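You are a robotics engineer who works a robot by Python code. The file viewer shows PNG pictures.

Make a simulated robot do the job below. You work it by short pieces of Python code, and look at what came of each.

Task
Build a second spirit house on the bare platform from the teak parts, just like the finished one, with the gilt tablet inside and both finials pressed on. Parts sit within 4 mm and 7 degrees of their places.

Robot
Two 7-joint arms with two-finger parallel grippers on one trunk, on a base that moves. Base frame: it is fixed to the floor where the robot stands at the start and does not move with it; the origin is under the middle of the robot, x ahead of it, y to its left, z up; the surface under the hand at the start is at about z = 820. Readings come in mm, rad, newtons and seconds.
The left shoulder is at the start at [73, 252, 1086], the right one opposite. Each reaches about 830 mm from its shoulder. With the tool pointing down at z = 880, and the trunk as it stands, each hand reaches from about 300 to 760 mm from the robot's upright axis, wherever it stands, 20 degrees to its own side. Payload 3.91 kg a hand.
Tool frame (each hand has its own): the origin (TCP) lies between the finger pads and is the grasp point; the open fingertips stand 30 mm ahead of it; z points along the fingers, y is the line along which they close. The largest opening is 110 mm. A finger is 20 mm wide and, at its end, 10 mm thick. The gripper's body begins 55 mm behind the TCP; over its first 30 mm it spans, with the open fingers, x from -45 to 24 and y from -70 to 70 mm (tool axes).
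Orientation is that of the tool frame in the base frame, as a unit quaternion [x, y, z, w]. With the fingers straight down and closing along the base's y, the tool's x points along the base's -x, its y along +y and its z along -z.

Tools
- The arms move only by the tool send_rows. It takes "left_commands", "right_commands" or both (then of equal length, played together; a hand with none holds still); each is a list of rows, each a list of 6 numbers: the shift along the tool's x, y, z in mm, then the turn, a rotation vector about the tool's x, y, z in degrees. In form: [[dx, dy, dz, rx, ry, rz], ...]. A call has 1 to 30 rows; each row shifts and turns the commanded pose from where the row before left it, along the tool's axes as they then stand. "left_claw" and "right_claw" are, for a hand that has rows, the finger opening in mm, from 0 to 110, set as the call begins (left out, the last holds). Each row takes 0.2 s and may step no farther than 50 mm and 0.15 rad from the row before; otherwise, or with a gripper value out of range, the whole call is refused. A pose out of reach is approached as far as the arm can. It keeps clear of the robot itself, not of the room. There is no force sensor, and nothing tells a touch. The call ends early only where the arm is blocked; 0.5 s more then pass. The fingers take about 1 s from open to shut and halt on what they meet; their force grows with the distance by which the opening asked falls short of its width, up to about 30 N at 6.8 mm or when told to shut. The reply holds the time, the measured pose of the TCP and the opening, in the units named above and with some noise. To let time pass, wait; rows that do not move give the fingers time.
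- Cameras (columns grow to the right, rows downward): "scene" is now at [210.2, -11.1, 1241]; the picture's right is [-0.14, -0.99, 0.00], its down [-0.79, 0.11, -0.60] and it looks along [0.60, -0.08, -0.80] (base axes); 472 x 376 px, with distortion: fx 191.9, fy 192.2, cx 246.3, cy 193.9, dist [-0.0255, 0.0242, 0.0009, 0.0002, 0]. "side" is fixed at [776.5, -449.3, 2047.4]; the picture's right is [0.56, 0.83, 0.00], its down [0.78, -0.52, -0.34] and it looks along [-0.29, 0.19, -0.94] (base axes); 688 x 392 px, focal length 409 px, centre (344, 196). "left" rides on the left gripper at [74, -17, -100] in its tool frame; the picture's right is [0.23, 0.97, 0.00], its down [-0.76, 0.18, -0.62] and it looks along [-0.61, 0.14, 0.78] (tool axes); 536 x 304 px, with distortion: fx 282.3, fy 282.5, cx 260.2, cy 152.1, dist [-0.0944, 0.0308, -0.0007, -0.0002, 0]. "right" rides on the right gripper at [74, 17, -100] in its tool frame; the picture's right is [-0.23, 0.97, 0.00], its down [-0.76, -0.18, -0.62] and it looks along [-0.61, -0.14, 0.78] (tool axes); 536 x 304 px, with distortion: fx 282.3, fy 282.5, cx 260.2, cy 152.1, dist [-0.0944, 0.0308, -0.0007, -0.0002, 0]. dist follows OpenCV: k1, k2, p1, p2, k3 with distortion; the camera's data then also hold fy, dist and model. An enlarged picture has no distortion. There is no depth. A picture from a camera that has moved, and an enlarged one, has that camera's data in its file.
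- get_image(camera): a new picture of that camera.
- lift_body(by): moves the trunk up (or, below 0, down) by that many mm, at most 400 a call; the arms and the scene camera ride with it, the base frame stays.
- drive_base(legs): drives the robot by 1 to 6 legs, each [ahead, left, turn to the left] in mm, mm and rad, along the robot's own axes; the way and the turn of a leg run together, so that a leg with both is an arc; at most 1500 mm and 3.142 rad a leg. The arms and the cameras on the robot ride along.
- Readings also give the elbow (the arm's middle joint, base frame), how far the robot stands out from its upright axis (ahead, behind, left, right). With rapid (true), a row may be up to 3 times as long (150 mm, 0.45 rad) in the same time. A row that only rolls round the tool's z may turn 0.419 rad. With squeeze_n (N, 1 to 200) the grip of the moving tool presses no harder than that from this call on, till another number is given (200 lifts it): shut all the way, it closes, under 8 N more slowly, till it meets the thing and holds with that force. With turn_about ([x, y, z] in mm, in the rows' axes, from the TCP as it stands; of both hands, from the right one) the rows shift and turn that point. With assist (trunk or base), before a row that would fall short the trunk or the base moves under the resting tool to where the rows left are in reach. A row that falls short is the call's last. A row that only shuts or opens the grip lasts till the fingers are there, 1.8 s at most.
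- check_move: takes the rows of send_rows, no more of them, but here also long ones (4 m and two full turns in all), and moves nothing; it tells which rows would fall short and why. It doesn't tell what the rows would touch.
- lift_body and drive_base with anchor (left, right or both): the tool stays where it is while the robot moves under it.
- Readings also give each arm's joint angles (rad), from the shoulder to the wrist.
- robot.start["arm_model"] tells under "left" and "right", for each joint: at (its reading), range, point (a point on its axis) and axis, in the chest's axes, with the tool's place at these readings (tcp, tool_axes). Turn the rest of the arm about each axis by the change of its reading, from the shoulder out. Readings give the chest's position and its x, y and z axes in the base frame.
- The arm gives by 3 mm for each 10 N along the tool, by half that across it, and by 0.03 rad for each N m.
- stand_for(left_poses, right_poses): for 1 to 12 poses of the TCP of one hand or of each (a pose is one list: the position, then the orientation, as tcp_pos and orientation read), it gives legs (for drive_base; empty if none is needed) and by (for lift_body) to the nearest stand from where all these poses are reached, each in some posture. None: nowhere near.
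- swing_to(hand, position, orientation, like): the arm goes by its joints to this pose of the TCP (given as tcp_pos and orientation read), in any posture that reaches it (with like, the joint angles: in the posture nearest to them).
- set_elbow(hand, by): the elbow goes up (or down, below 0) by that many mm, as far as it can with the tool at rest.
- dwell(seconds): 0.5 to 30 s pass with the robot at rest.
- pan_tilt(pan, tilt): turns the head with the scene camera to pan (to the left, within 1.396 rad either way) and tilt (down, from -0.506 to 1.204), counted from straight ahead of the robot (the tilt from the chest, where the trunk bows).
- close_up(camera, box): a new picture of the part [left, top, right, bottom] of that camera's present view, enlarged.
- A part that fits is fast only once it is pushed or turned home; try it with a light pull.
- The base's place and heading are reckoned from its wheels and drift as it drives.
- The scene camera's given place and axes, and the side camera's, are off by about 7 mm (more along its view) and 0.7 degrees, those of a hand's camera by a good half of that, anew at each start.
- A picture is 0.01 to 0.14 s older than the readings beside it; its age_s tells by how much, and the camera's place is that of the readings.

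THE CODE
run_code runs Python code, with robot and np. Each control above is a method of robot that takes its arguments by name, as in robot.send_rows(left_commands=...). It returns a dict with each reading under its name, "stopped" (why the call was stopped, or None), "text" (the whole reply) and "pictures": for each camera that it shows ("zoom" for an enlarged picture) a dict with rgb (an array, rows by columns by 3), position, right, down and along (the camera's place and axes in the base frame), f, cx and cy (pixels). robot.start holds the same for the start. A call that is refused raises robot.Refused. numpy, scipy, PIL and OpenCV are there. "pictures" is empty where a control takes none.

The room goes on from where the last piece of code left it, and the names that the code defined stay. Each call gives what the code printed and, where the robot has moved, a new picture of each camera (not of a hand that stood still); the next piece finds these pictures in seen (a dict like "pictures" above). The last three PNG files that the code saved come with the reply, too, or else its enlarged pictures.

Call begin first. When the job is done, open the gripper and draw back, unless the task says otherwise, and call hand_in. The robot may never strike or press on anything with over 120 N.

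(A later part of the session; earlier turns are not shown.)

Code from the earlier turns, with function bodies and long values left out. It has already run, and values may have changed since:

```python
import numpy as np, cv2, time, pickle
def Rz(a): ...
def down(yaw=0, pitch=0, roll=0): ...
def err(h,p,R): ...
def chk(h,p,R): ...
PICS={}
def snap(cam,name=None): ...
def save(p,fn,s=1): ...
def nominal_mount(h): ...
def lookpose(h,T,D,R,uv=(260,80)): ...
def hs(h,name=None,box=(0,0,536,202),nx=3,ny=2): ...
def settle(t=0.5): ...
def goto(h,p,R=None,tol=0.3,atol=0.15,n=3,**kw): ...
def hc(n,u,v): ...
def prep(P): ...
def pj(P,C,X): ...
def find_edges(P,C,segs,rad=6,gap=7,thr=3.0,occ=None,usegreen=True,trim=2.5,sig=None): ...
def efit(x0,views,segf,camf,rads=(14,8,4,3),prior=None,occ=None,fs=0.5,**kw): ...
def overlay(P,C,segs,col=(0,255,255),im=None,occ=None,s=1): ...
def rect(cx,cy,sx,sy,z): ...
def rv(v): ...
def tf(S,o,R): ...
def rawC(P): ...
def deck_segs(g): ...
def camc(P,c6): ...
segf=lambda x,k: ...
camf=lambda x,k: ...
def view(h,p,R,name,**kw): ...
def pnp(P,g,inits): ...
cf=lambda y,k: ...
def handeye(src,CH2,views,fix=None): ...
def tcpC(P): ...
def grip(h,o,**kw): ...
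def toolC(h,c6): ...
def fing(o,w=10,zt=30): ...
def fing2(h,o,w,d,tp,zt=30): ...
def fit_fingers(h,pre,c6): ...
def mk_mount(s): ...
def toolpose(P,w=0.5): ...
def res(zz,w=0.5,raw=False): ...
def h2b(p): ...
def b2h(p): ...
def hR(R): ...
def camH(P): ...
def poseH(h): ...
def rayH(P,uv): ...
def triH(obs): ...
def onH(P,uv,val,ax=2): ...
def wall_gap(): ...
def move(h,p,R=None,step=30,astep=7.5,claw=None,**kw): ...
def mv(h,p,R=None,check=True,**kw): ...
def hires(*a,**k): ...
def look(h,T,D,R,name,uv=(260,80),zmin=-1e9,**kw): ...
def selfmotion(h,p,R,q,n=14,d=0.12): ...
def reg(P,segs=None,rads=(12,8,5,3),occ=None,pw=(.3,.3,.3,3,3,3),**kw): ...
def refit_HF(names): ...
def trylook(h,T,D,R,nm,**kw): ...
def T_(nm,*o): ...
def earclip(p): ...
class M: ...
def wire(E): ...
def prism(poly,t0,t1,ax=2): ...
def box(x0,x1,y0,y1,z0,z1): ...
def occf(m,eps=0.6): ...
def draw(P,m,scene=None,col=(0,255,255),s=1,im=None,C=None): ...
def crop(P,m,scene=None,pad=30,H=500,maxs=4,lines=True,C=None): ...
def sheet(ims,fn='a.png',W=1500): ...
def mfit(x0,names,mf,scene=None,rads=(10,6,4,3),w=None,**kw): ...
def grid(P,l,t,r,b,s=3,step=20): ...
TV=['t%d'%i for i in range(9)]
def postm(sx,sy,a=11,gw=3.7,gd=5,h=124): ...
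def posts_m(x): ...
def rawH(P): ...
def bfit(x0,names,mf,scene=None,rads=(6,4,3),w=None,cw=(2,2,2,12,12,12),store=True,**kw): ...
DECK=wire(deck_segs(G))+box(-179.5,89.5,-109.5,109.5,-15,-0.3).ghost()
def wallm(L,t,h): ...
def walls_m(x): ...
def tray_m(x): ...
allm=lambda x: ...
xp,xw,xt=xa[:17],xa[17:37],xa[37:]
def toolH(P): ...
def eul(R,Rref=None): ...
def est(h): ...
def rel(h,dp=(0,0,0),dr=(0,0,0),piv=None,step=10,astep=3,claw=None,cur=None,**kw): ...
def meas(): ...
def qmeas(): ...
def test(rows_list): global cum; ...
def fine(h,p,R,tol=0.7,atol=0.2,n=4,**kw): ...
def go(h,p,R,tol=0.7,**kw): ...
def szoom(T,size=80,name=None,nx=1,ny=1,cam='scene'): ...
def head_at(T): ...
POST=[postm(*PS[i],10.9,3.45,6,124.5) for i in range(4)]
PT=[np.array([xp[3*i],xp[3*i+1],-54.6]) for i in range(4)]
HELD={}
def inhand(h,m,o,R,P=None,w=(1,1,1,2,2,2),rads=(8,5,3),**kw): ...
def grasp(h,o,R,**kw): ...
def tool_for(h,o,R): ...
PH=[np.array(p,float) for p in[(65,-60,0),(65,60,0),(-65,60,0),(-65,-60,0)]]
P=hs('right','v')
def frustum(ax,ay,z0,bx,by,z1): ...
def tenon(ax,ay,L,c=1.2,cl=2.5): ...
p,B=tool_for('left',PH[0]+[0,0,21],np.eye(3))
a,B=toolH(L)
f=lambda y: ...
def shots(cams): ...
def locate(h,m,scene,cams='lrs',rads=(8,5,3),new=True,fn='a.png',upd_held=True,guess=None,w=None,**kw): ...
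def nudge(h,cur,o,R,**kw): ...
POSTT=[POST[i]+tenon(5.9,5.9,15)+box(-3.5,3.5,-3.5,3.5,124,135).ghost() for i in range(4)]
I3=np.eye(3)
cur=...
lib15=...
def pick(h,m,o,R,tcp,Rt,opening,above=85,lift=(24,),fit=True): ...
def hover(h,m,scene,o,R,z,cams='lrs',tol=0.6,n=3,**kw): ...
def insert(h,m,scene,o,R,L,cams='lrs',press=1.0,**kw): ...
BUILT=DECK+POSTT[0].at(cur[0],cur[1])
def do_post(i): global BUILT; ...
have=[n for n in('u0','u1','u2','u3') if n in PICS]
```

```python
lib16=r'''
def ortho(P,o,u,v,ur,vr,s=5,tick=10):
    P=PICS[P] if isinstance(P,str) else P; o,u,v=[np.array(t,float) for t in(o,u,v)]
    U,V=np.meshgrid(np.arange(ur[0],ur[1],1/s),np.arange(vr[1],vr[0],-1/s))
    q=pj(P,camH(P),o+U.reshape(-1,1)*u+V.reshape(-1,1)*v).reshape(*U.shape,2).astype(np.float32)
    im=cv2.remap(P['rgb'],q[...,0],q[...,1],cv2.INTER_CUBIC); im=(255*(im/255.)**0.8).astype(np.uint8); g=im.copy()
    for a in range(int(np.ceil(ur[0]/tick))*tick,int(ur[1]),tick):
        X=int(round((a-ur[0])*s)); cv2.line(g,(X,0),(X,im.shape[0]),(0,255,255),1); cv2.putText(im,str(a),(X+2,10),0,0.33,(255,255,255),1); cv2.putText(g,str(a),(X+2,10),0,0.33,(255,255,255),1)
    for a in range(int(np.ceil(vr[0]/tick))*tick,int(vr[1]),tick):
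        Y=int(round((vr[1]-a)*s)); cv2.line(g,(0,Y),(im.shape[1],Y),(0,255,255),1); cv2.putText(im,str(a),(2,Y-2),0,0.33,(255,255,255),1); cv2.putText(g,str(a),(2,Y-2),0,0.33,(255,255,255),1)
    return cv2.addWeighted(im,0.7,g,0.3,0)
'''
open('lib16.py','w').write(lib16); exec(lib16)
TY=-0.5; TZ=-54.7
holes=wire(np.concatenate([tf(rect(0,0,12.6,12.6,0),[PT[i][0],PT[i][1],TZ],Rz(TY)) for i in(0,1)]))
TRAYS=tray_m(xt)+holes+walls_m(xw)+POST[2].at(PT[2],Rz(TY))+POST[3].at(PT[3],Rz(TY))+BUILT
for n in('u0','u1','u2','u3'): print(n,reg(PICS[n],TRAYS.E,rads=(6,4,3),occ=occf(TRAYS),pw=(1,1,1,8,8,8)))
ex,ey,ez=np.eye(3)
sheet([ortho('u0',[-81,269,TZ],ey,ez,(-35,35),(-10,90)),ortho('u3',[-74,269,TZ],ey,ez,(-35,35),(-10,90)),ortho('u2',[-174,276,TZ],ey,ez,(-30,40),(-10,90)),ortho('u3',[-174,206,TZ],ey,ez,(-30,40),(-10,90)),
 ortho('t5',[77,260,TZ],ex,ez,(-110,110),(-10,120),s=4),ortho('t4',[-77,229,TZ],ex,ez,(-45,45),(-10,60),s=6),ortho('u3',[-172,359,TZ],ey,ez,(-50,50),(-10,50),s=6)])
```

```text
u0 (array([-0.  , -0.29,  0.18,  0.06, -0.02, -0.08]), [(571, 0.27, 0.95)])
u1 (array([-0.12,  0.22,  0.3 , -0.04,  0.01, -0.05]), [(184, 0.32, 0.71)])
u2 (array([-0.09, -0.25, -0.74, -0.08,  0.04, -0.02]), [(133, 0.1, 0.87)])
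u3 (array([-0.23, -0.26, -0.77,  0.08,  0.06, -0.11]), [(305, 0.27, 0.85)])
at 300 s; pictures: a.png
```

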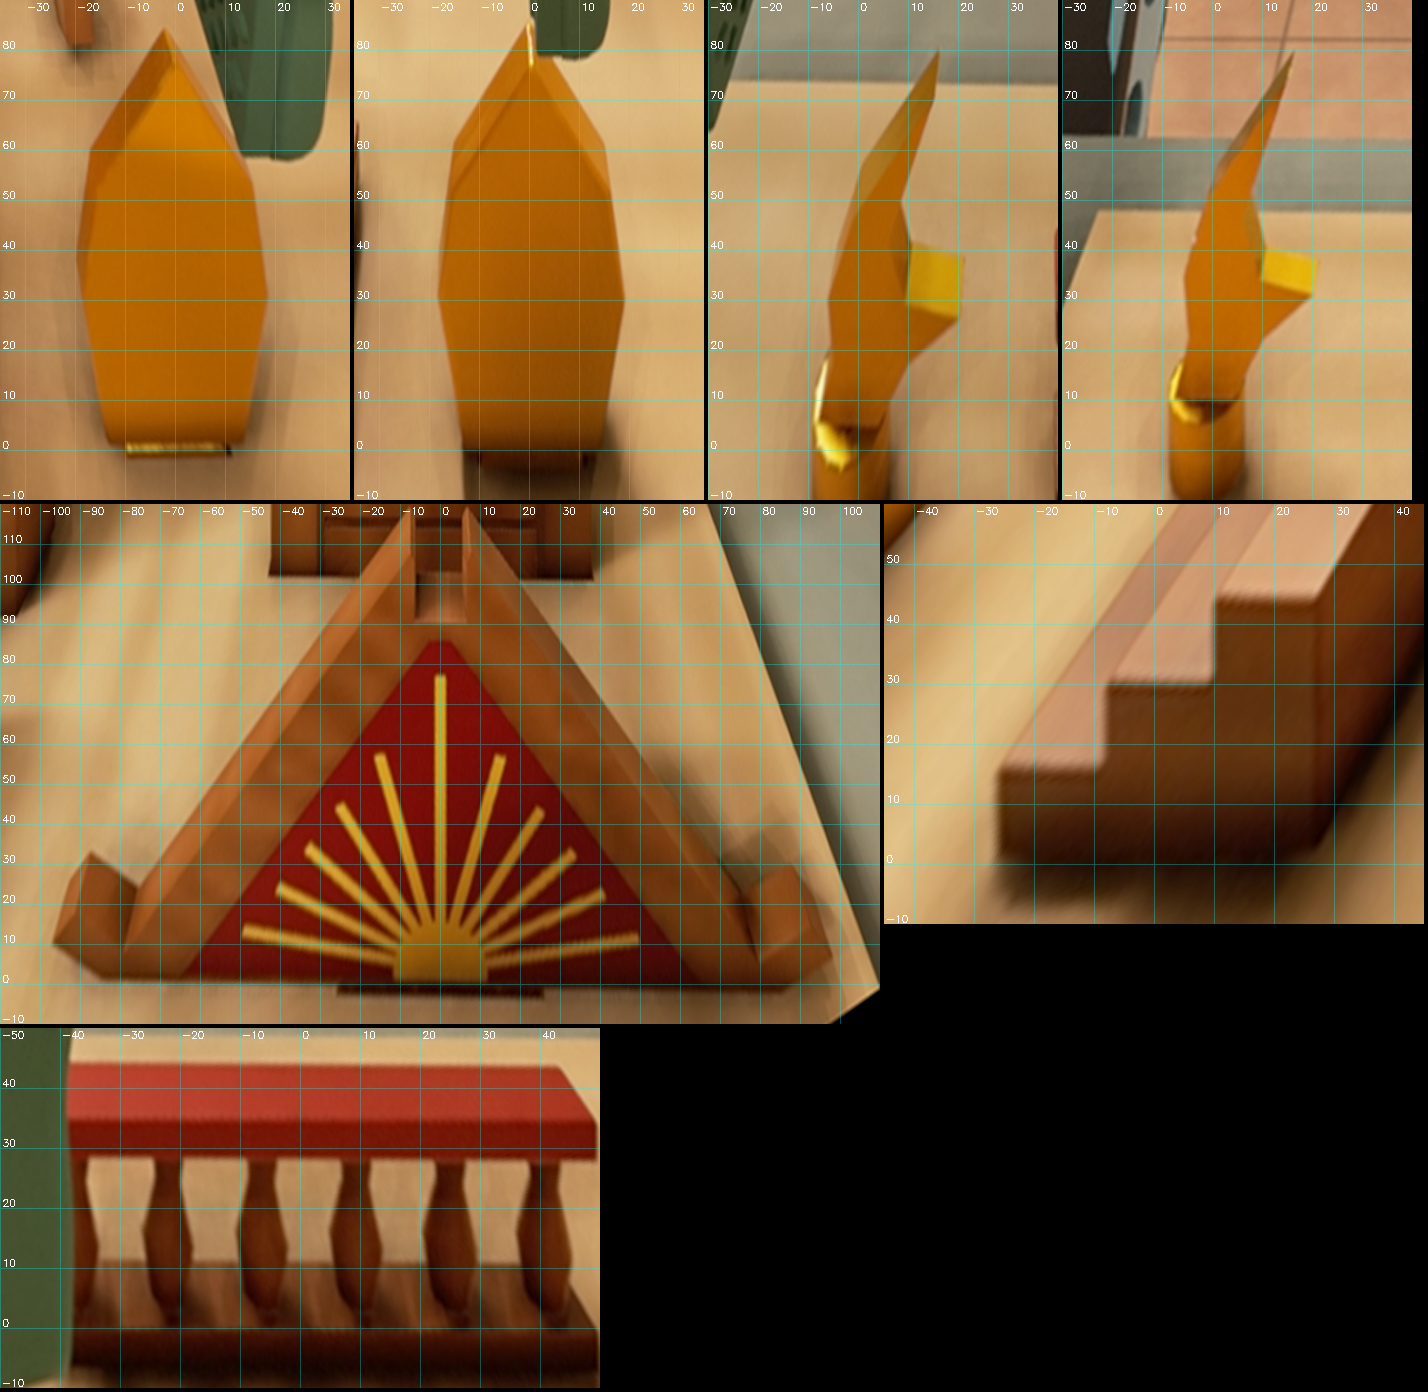

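```python
UV=TV+['u0','u1','u2','u3']
def tabm(t=3.5,a=14,b=18.5,zb=30,c=16,zc=52,zt=76): return prism([(-a,0),(a,0),(b,zb),(c,zc),(0,zt),(-c,zc),(-b,zb)],-t,t,0)
f=lambda x:tabm(*x[3:]).at([x[0],x[1],TZ],Rz(x[2]))
xtab,info,sd=mfit([-77.3,268.7,TY,3.5,14,18.5,30,16,52,76],['t0','t1','t5','t6','u0','u1','u3'],f,rads=(6,4,3)); print('tablet',xtab,info)
ims=[crop(n,f(xtab),H=360,pad=15) for n in('u0','u1','u3','t5')]
def stairm(w=24,d=27,h=14): return prism([(-d,0),(d,0),(d,3*h),(d/3,3*h),(d/3,2*h),(-d/3,2*h),(-d/3,h),(-d,h)],-w,w,1)
f=lambda x:stairm(*x[3:]).at([x[0],x[1],TZ],Rz(x[2]))
xst,info,sd=mfit([-78,204,TY,24,27,14],['t0','t1','t2','t4','t5','u0','u1','u3'],f,rads=(8,5,3)); print('stairs',xst,info)
ims+=[crop(n,f(xst),H=360,pad=15) for n in('u0','t4','u3','t0')]
def railm(L=44,w=4.5,h=40,t=6,w2=4.5,t2=6,L2=44): return box(-L,L,-w,w,h-t,h)+box(-L2,L2,-w2,w2,0,t2)+sum(box(x-3,x+3,-3,3,t2,h-t).ghost() for x in np.linspace(-37.5,37.5,6))
f=lambda x:railm(*x[6:]).at([x[0],x[1],TZ],Rz(90+x[2]))+railm(*x[6:]).at([x[3],x[4],TZ],Rz(90+x[5]))
xr,info,sd=mfit([-175,360,TY,-174,468,TY,44,4.5,40,6,4.5,6,44],['t1','t2','t6','t7','u0','u1','u2','u3'],f,rads=(10,6,4,3)); print('rails',xr,info)
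ims+=[crop(n,f(xr),H=740,pad=15) for n in('u2','u0')]
def gablem(t=4,b=86,hx=97,hz=10,jx=89,jz=17,kx=79,kz=9,nx=6.3,nz=103,nb=90):
    r=[(b,0),(hx,hz),(jx,jz),(kx,kz),(nx,nz),(nx,nb)]
    return prism(r+[(-a,z) for a,z in r[::-1]],-t,t,1)
f=lambda x:gablem(*x[6:]).at([x[0],x[1],TZ],Rz(x[2]))+gablem(*x[6:]).at([x[3],x[4],TZ],Rz(x[5]))
xg,info,sd=mfit([76.5,204,TY,77,264,TY,4,86,97,10,89,17,79,9,6.3,103,90],['t0','t2','t3','t4','t5','t7','t8','u0','u1'],f,rads=(10,6,4,3)); print('gables',xg,info)
ims+=[crop(n,f(xg),H=490,pad=15) for n in('t5','t3','t8')]
sheet(ims)
```

```text
tablet [-77.2  269.44  -0.54   3.04  13.71  18.66  30.24  15.91  51.47  77.19] [(49, 0.36, 0.82), (55, 0.35, 0.84), (66, 0.6, 0.8), (44, 0.81, 0.68), (83, 0.25, 0.87), (75, 0.81, 0.63), (81, 0.45, 0.67)]
stairs [-77.71 204.45  -0.29  23.72  26.48  14.1 ] [(115, 0.6, 0.65), (152, 0.47, 0.79), (94, 0.53, 0.69), (110, 0.85, 0.58), (102, 1.25, 0.42), (176, 0.69, 0.74), (92, 0.87, 0.58), (171, 0.71, 0.67)]
rails [-171.61  359.99   -0.38 -170.62  469.69   -0.39   44.63    4.5    40.08    0.      3.09    9.62   45.14] [(327, 0.26, 0.77), (369, 0.26, 0.83), (244, 0.23, 0.8), (190, 0.49, 0.78), (226, 0.92, 0.5), (155, 0.28, 0.81), (377, 0.4, 0.85), (292, 0.36, 0.77)]
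gables [ 76.86 203.47  -0.48  77.25 263.31  -0.44   3.85  85.81  97.48   9.39  91.55  17.11  79.21   7.21   6.51 110.08  91.26] [(212, 0.23, 0.82), (195, 0.26, 0.93), (341, 0.24, 0.87), (184, 0.2, 0.86), (262, 0.59, 0.74), (167, 0.21, 0.9), (283, 0.57, 0.78), (148, 0.75, 0.7), (70, 0.45, 0.7)]
at 300 s; pictures: a.png
```

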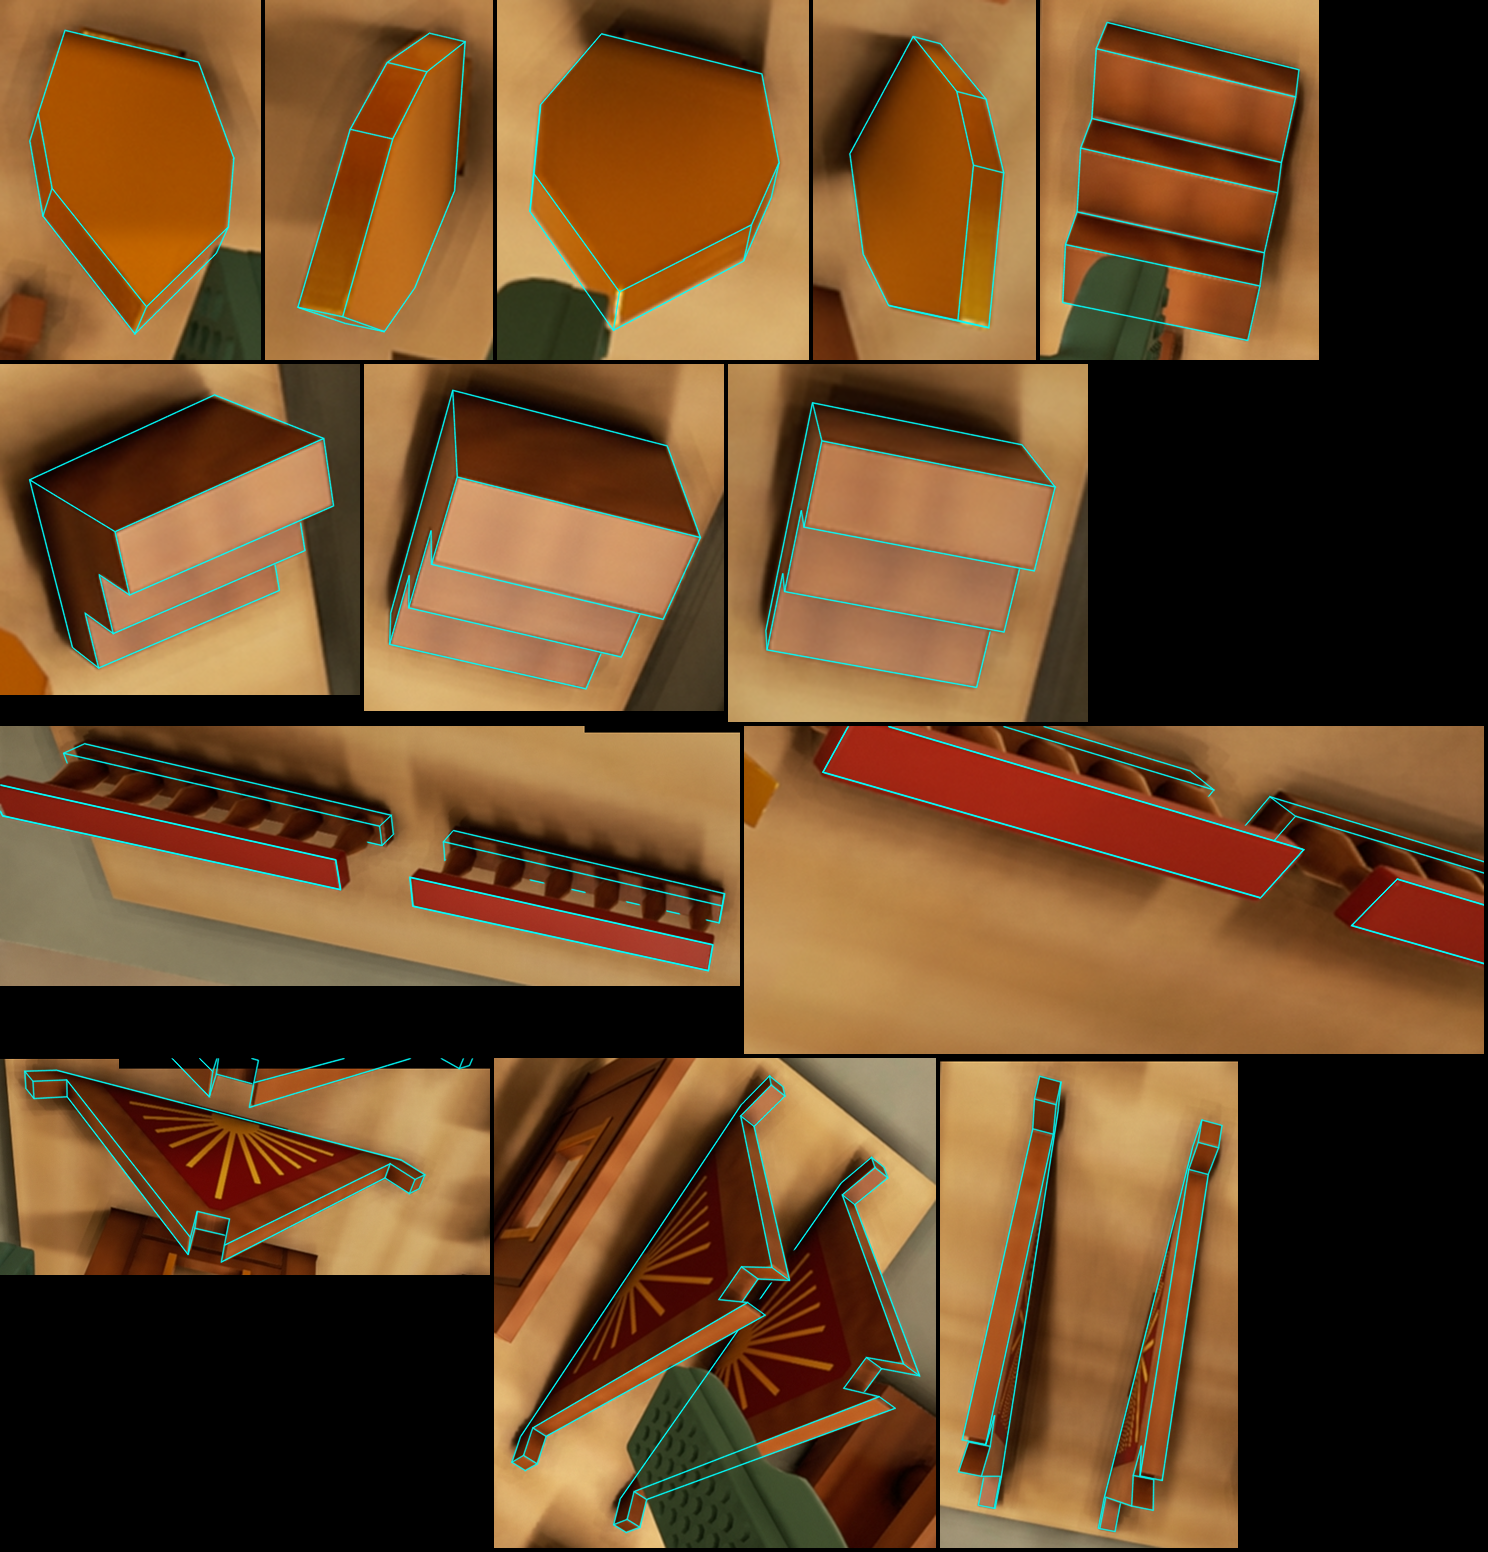

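```python
f=lambda x:railm(*x[6:]).at([x[0],x[1],TZ],Rz(90+x[2]))+railm(*x[6:]).at([x[3],x[4],TZ],Rz(90+x[5]))
xr,info,sd=mfit([-171.6,360,TY,-170.6,469.7,TY,44.8,4.5,40,6,4.5,5,44.8],['t1','t2','t6','t7','u0','u1','u2','u3'],f,rads=(4,3)); print('rails',xr,info)
sheet([crop(n,f(xr),H=740,pad=15) for n in('u2','u0')],'d.png')
TAB=tabm(*xtab[3:]); oT=np.array([xtab[0],xtab[1],TZ]); R=down(89.5)
mv('left',[-77,260,130],down(135,0))
pick('left',TAB,oT,Rz(TY),oT+[0,0,77],R,36,above=75,lift=(22,200))
oS=np.array([20,0,0.]); p,B=tool_for('left',oS+[0,0,165],I3)
mv('left',[-50,120,p[2]],B); mv('left',[-10,0,p[2]],B); mv('left',p+[0,0,-60],B)
cur=hover('left',TAB,BUILT,oS,I3,26,n=1)
P=szoom(oS+[0,0,20],95,cam='right'); save(P,'b.png',2)
```

```text
rails [-171.42  359.91   -0.39 -170.41  469.54   -0.4    44.59    4.56   40.44    6.65    4.66    6.27   44.75] [(278, 0.36, 0.71), (292, 0.21, 0.77), (206, 0.43, 0.78), (154, 0.48, 0.6), (194, 1.06, 0.45), (150, 0.8, 0.63), (325, 0.56, 0.7), (256, 0.53, 0.83)]
at grasp (array([ 0.24, -0.32,  0.44]), array([ 0.29, -0.24,  0.26]))
opening 6.6 in hand [ 0.08  0.56 77.44]
in hand fit [ 2.82 -2.33 -9.55  0.44 -3.35 -0.02] [(51, 0.17, 0.92)]
Traceback (most recent call last):
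  File "code52", line 7, in <module>
    pick('left',TAB,oT,Rz(TY),oT+[0,0,77],R,36,above=75,lift=(22,200))
    ~~~~^^^^^^^^^^^^^^^^^^^^^^^^^^^^^^^^^^^^^^^^^^^^^^^^^^^^^^^^^^^^^^
RuntimeError: odd grasp
at 317 s; pictures: scene, left, side, d.png, c.png
```

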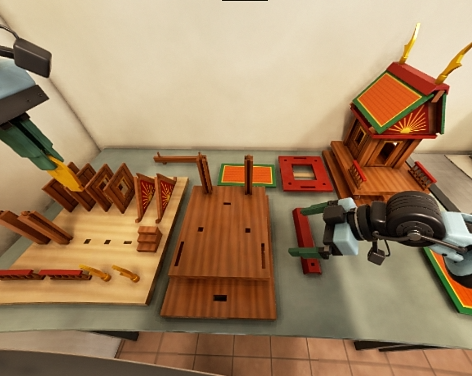

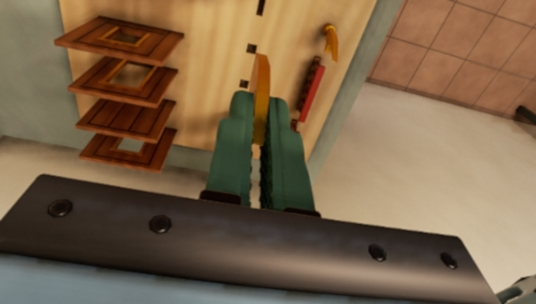

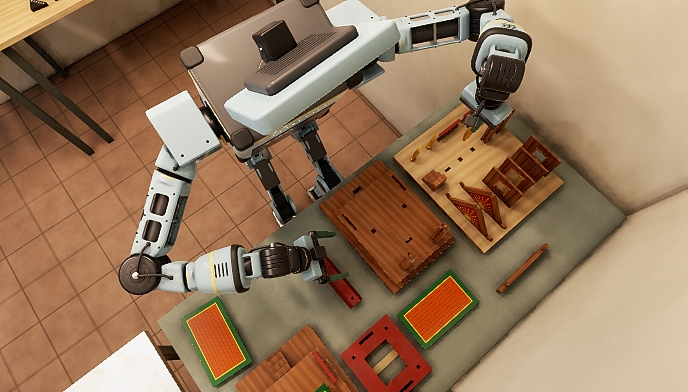

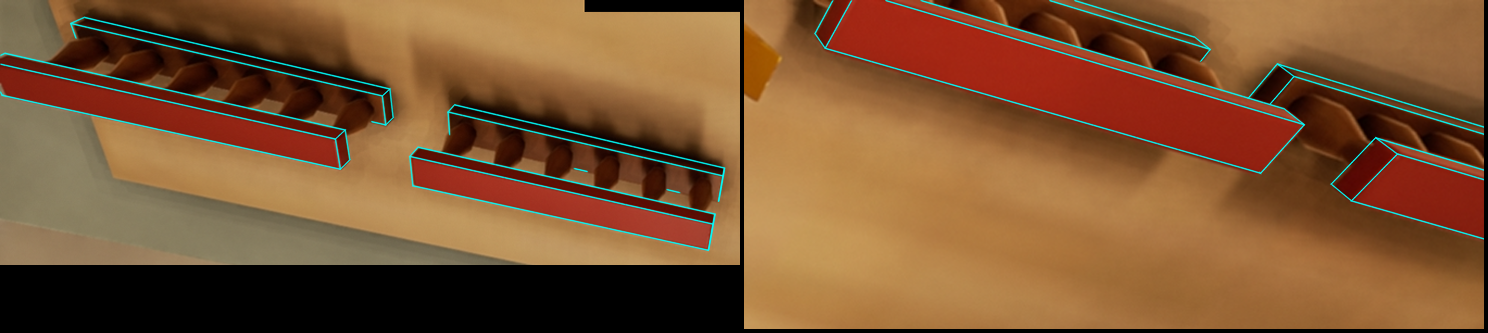

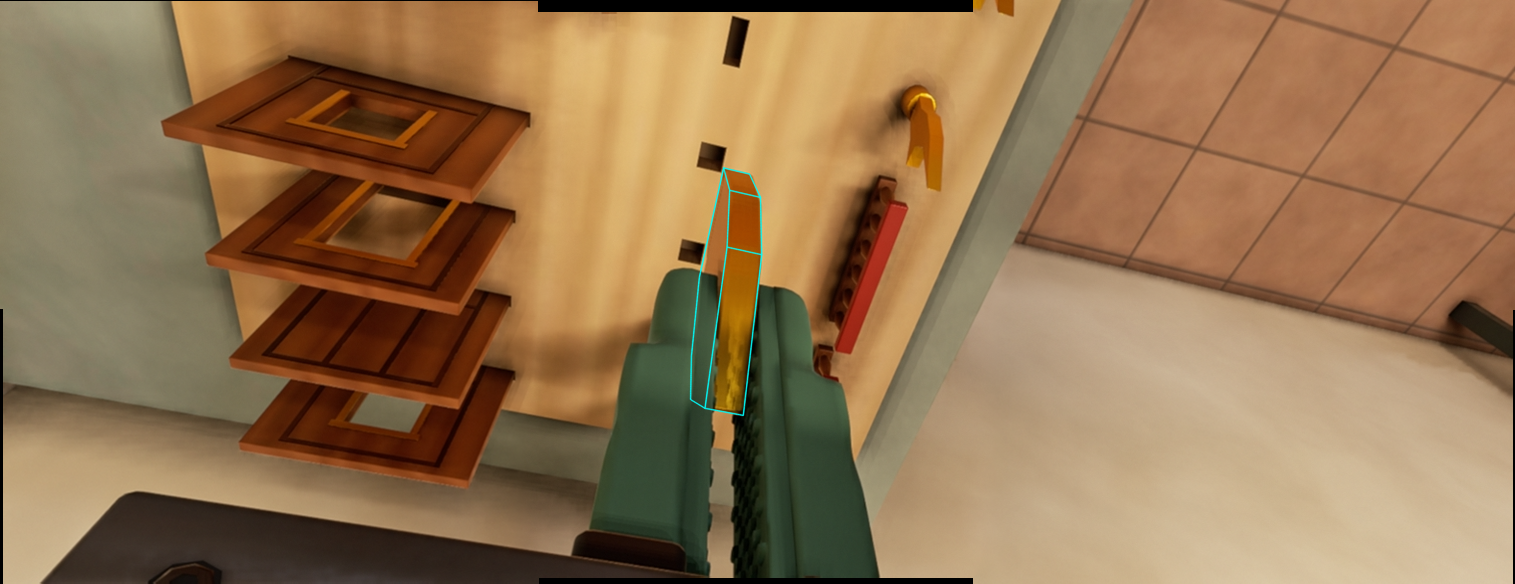

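```python
TAB=tabm(3.4,*xtab[4:])
oi,Ri,y,info,Q=inhand('left',TAB,*HELD['left'],w=(3,3,3,3,3,3)); print(y,info)
oS=np.array([20,0,0.]); p,B=tool_for('left',oS+[0,0,165],I3)
mv('left',[-50,120,p[2]],B); mv('left',[-10,0,p[2]],B); mv('left',p+[0,0,-60],B)
cur=hover('left',TAB,BUILT,oS,I3,26,n=1)
P=szoom(oS+[0,0,20],95,cam='right'); save(P,'b.png',2)
```

```text
[-0.29 -1.35  0.08  0.79 -0.31  0.04] [(50, 0.23, 0.84)]
   in-hand change [-1.07 -1.03  0.46] [ 0.71 -1.04 -0.6 ]
   part [22.33 -0.2  25.93] rot [ 1.21 -1.13  0.68] sd 0.2 [(425, 0.32, 0.84), (361, 0.33, 0.91), (554, 0.16, 0.91)]
at 326 s; pictures: scene, left, side, a.png, b.png
```

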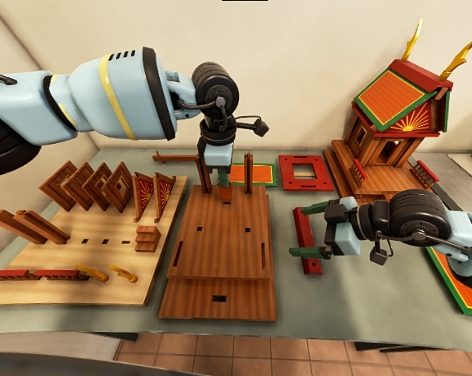

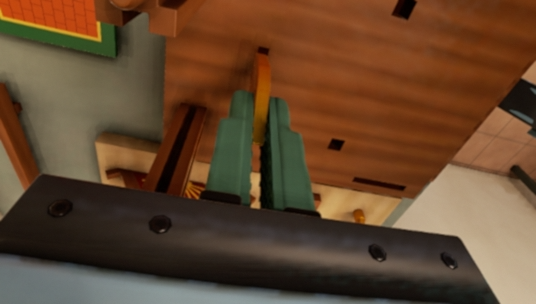

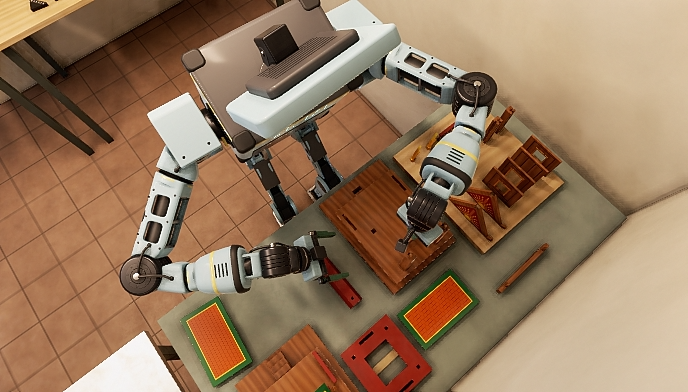

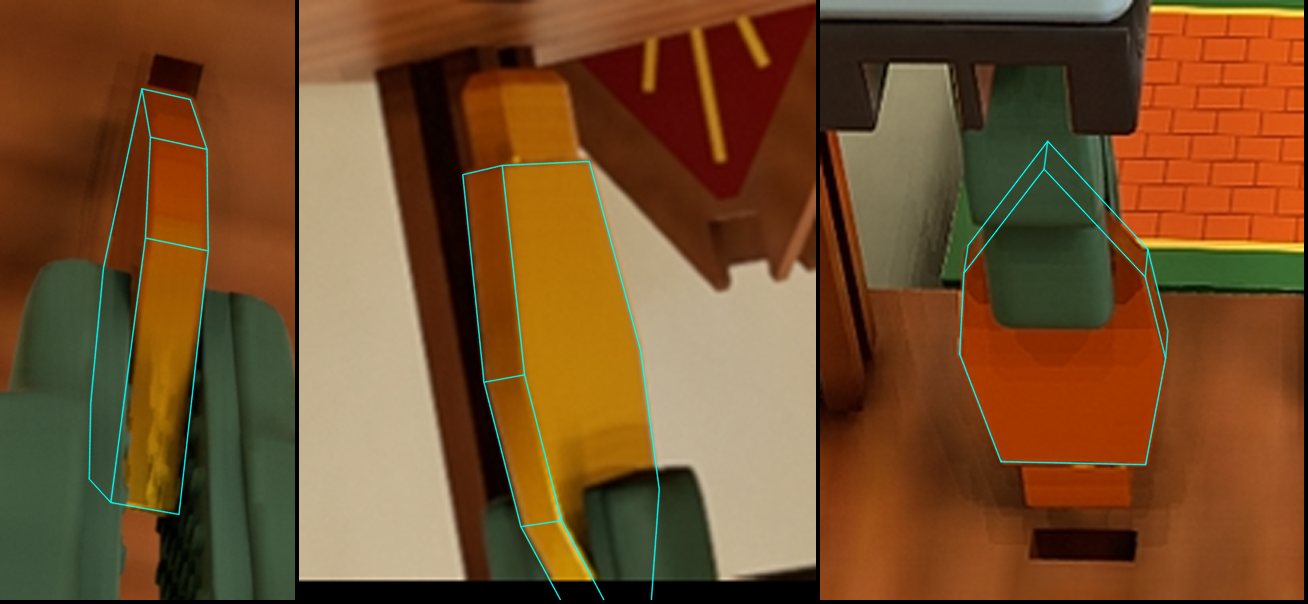

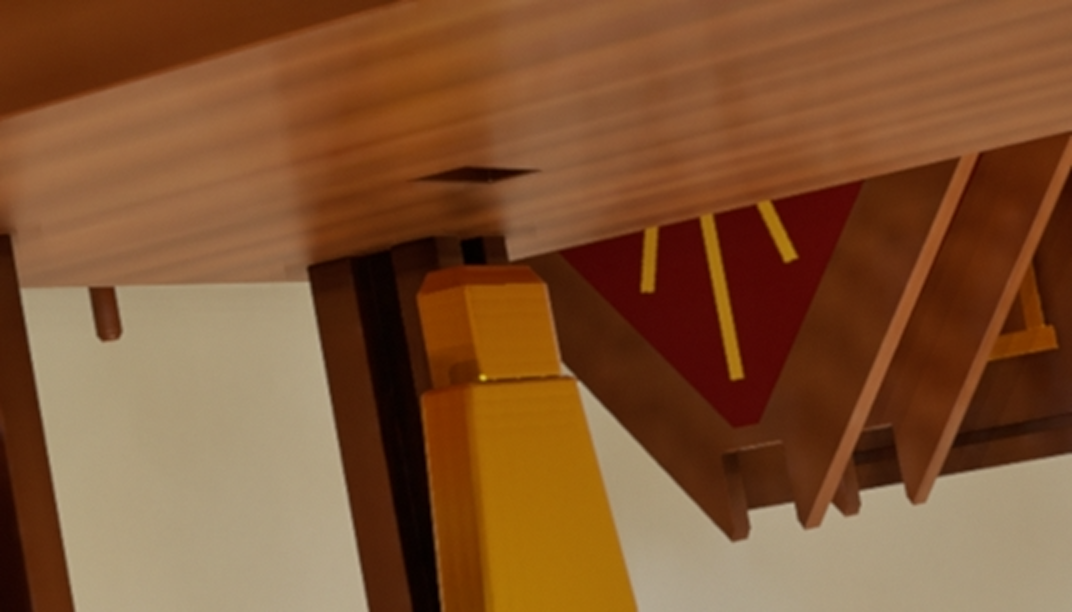

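```python
a,B=toolH(PICS['l']); o0=a+B@np.array([-0.3,0,77.4]); R0_=B@down(90).T
print(o0,eul(R0_))
f=lambda y:(tabm(y[6],*xtab[4:])+tenon(y[7],y[8],y[9])).at(o0+y[:3],rv(y[3:6])@R0_)
y,info,cc,sd=bfit([0,0,0,0,0,0,3,3.5,10,14],['l','r','s'],f,scene=BUILT,rads=(5,3,3),w=[.3]*10); print(o0+y[:3],eul(rv(y[3:6])@R0_),y,info,cc,sd)
sheet([crop(n,f(y),BUILT,H=700,pad=40) for n in 'lrs'])
```

```text
[21.85 -0.89 26.42] [ 0.46 -0.65  0.34]
[22.04 -0.42 26.14] [ 1.16 -0.78  0.81] [ 0.19  0.47 -0.27  0.7  -0.13  0.47  3.3   3.32 10.1  14.82] [(445, 0.34, 0.84), (371, 0.26, 0.93), (572, 0.16, 0.91)] [[ 0.28  0.52 -0.16  0.05 -0.02  0.06]
 [-0.98  0.35  0.36 -0.01  0.02 -0.05]
 [ 0.44 -0.85 -0.07  0.12  0.05  0.02]] [0.05 0.08 0.11 0.1  0.09 0.16 0.03 0.08 0.09 0.15]
at 326 s; pictures: a.png
```

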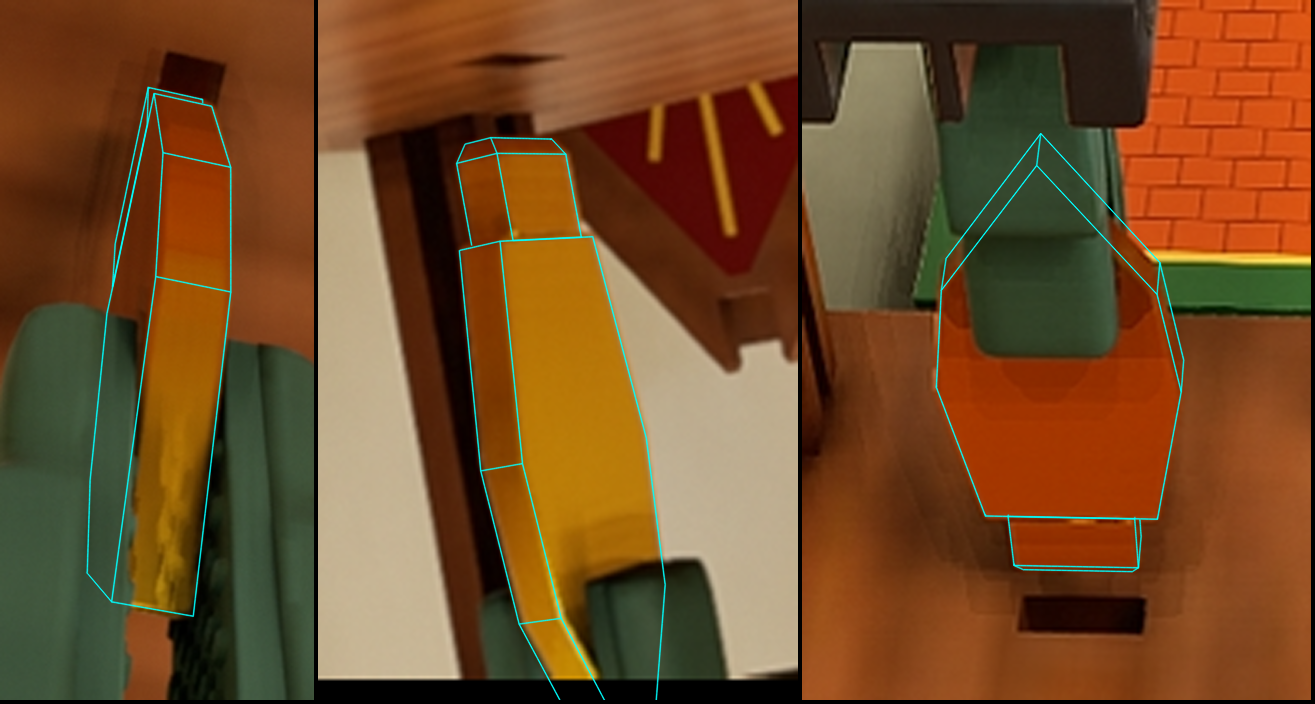

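```python
TABT=tabm(3.25,*xtab[4:])+tenon(3.4,10,15)
a,B=toolH(PICS['l']); o,R=o0+y[:3],rv(y[3:6]*[1,1,0.3])@R0_; HELD['left']=(B.T@(o-a),B.T@R); print(HELD['left'][0])
cur=insert('left',TABT,BUILT,oS,I3,15,rads=(5,3,3),w=[1,1,1,3,3,3])
grip('left',30); rel('left',(0,0,115),step=15)
cur=locate(None,TABT,BUILT,cams='lrs',guess=(oS,I3),fn='b.png',rads=(5,3,3))
BUILT=BUILT+TABT.at(*cur)
```

```text
[-0.76 -0.18 77.67]
   in-hand change [ 0.07  0.05 -0.09] [-0.06 -0.01 -0.25]
   part [20.43 -0.2  18.67] rot [ 0.14 -0.25  0.38] sd 0.15 [(459, 0.36, 0.82), (376, 0.31, 0.92), (540, 0.16, 0.94)]
   in-hand change [ 0.09 -0.1   0.28] [ 0.13  0.15 -0.01]
   part [20.35 -0.3   9.98] rot [-0.21 -0.1   0.11] sd 0.13 [(445, 0.34, 0.84), (358, 0.31, 0.91), (531, 0.16, 0.9)]
   in-hand change [-0.28  0.04  1.1 ] [-0.03  0.03  0.02]
   part [20.36 -0.04 -0.19] rot [-0.43 -0.09  0.05] sd 0.13 [(434, 0.37, 0.85), (344, 0.36, 0.92), (520, 0.17, 0.9)]
   part [20.33 -0.25  0.07] rot [-0.27 -0.14 -0.04] sd 0.16 [(307, 0.18, 0.94), (382, 0.33, 0.92), (598, 0.15, 0.93)]
at 335 s; pictures: scene, left, side, a.png, b.png
```

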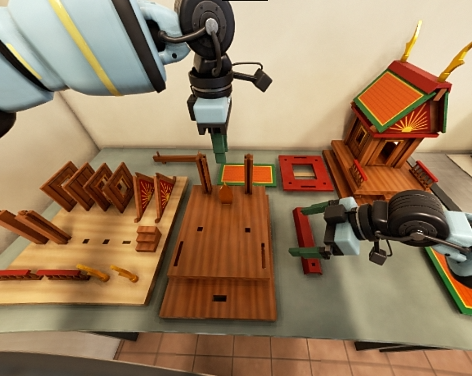

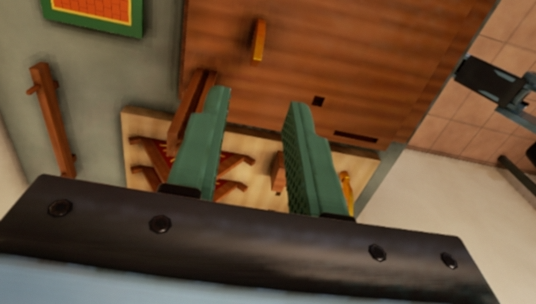

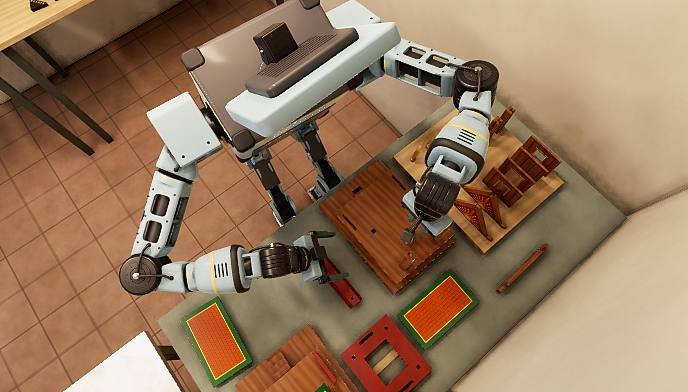

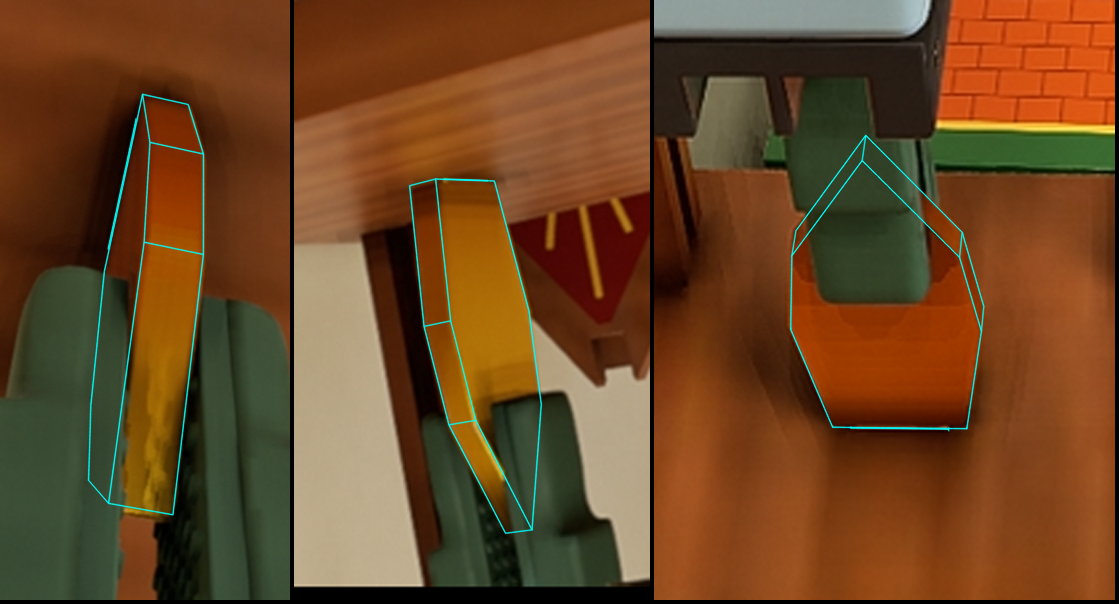

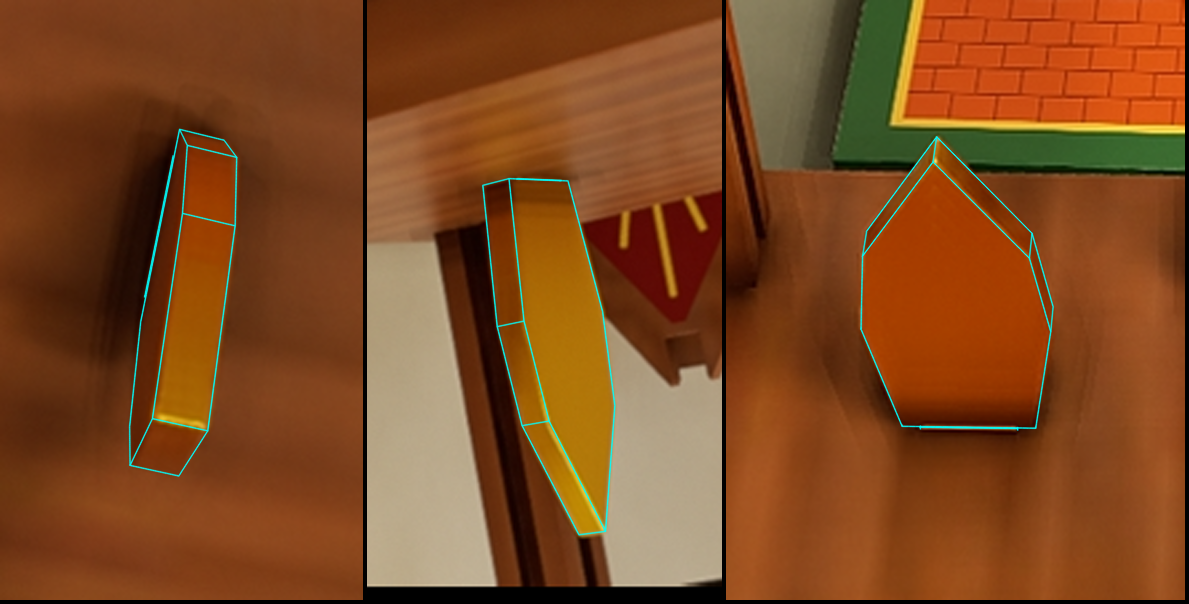

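```python
do_post(2)
```

```text
at grasp (array([ 1.05,  0.37, -0.73]), array([ 0.27,  0.17, -0.18]))
opening 21.7 in hand [  0.86   0.75 101.27]
in hand fit [-1.93 -0.91  0.3  -0.02  0.03  0.39] [(204, 0.45, 0.73)]
   in-hand change [ 0.16  0.17 -0.27] [-0.1   0.   -0.28]
   part [-65.27  58.17  18.15] rot [ 0.05 -0.08 -0.06] sd 0.11 [(460, 0.37, 0.84), (487, 0.36, 0.89), (691, 0.17, 0.91)]
   in-hand change [ 0.04 -0.03 -0.07] [ 0.01 -0.01 -0.04]
   part [-65.52  60.2   19.21] rot [ 0.08 -0.1  -0.05] sd 0.11 [(470, 0.32, 0.84), (490, 0.33, 0.87), (705, 0.16, 0.9)]
   in-hand change [-0.13  0.08  0.09] [-0.03 -0.02 -0.01]
   part [-65.5   59.93  10.78] rot [0.06 0.   0.02] sd 0.11 [(437, 0.34, 0.84), (491, 0.33, 0.89), (698, 0.17, 0.89)]
   in-hand change [-0.22  0.08 -0.05] [-0.04 -0.11  0.03]
   part [-64.84  60.17   1.13] rot [-0.14  0.49 -0.01] sd 0.11 [(432, 0.39, 0.84), (489, 0.31, 0.86), (676, 0.16, 0.89)]
Traceback (most recent call last):
  File "code56", line 2, in <module>
    do_post(2)
    ~~~~~~~^^^
  File "code48", line 42, in do_post
    cur=insert('left',POSTT[i],BUILT,PH[i],I3,15)
RuntimeError: not home
at 369 s; pictures: scene, left, side, c.png, a.png
```

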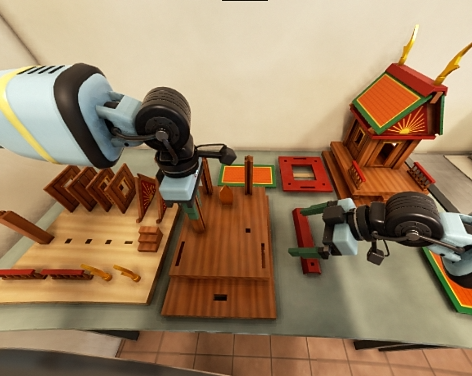

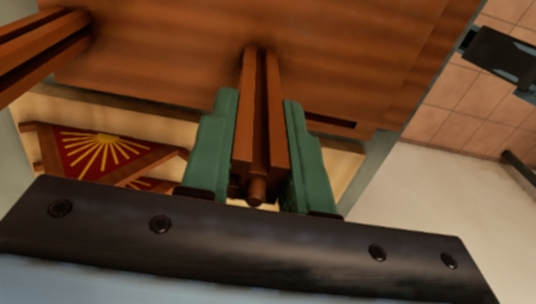

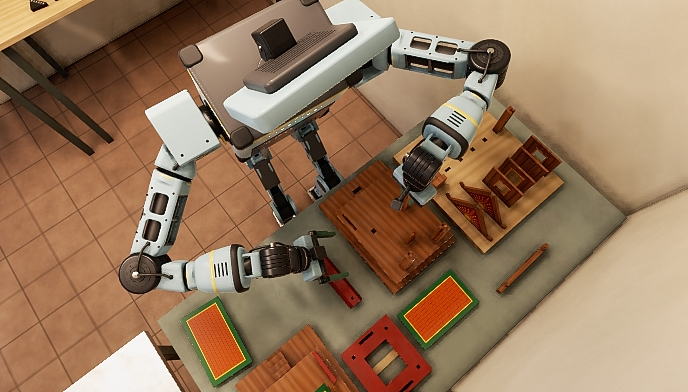

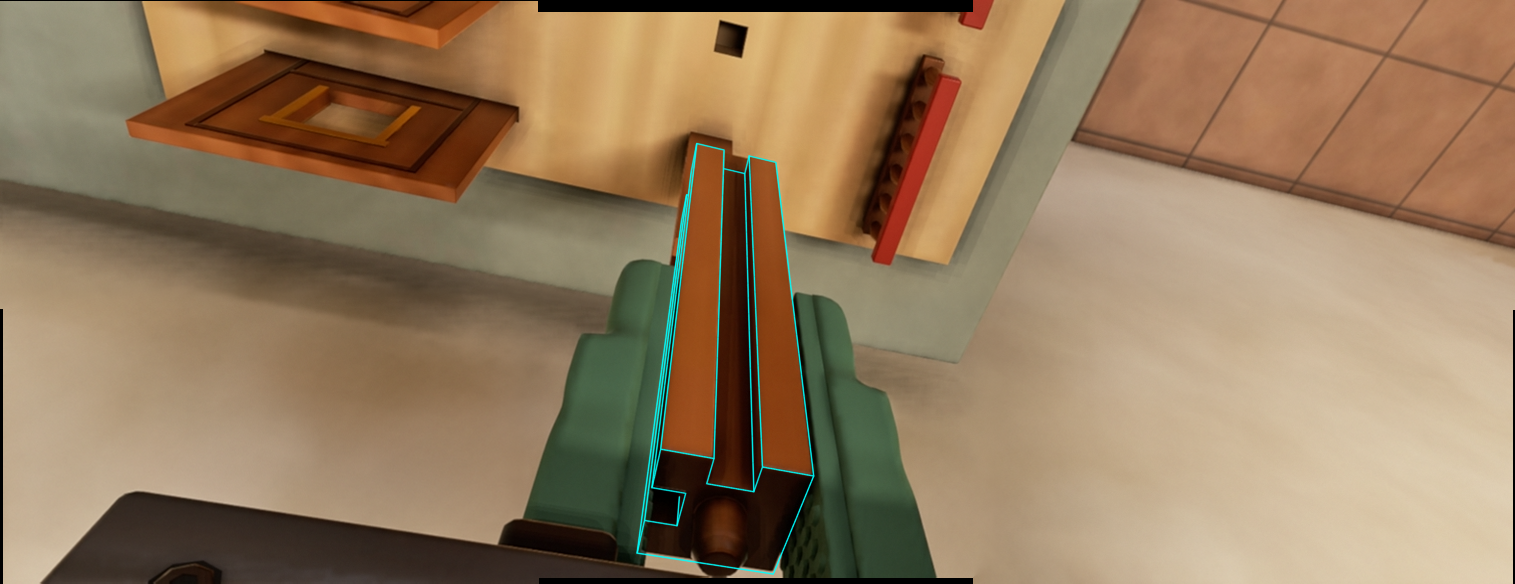

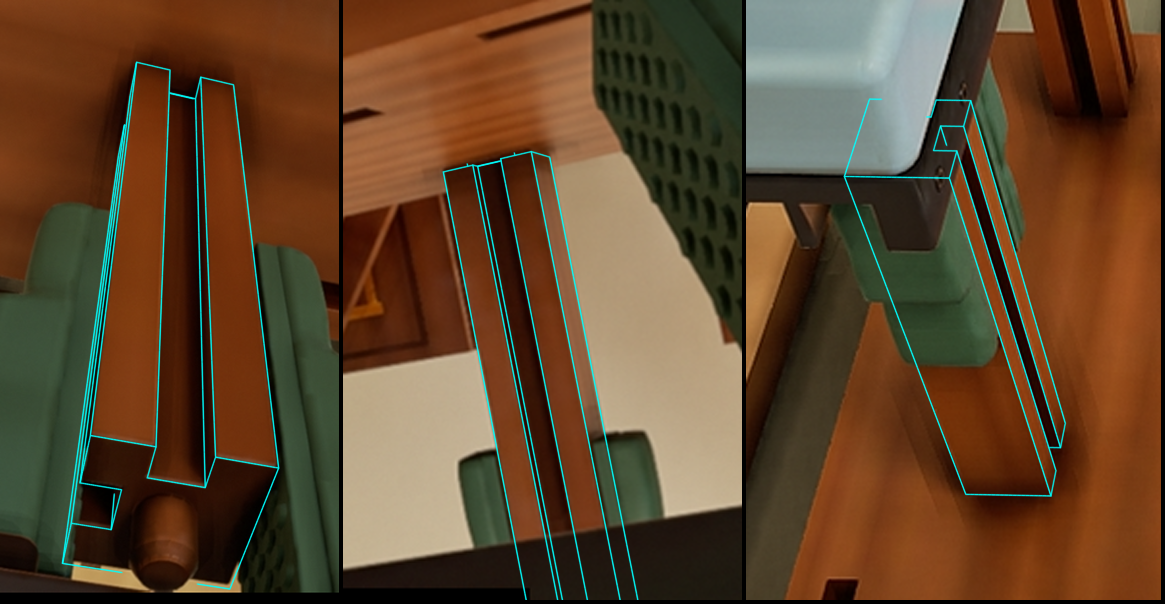

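```python
lib15=lib15.replace("    if cur[0][2]-o[2]>1.0: raise RuntimeError('not home')","    if 0.6<cur[0][2]-o[2]<3:\n        nudge(h,cur,o+[0,0,-press],R,step=2); cur=locate(h,m,scene,cams,**kw)\n    if cur[0][2]-o[2]>1.0: raise RuntimeError('not home')")
open('lib15.py','w').write(lib15); exec(lib15)
rel('left',(-0.3,0,-2),step=1)
cur=locate('left',POSTT[2],BUILT,cams='lr')
assert cur[0][2]<1
grip('left',45); rel('left',(0,0,90),step=15)
cur=locate(None,POSTT[2],BUILT,cams='rs',guess=(PH[2],I3),fn='b.png')
BUILT=BUILT+POSTT[2].at(*cur)
```

```text
in-hand change [ 0.27 -0.11 -0.19] [0.03 0.05 0.1 ]
   part [-64.86  59.87   1.23] rot [-0.2   0.17 -0.15] sd 0.23 [(433, 0.36, 0.82), (491, 0.32, 0.86)]
Traceback (most recent call last):
  File "code57", line 6, in <module>
    assert cur[0][2]<1
           ^^^^^^^^^^^
AssertionError
at 370 s; pictures: scene, side, a.png
```

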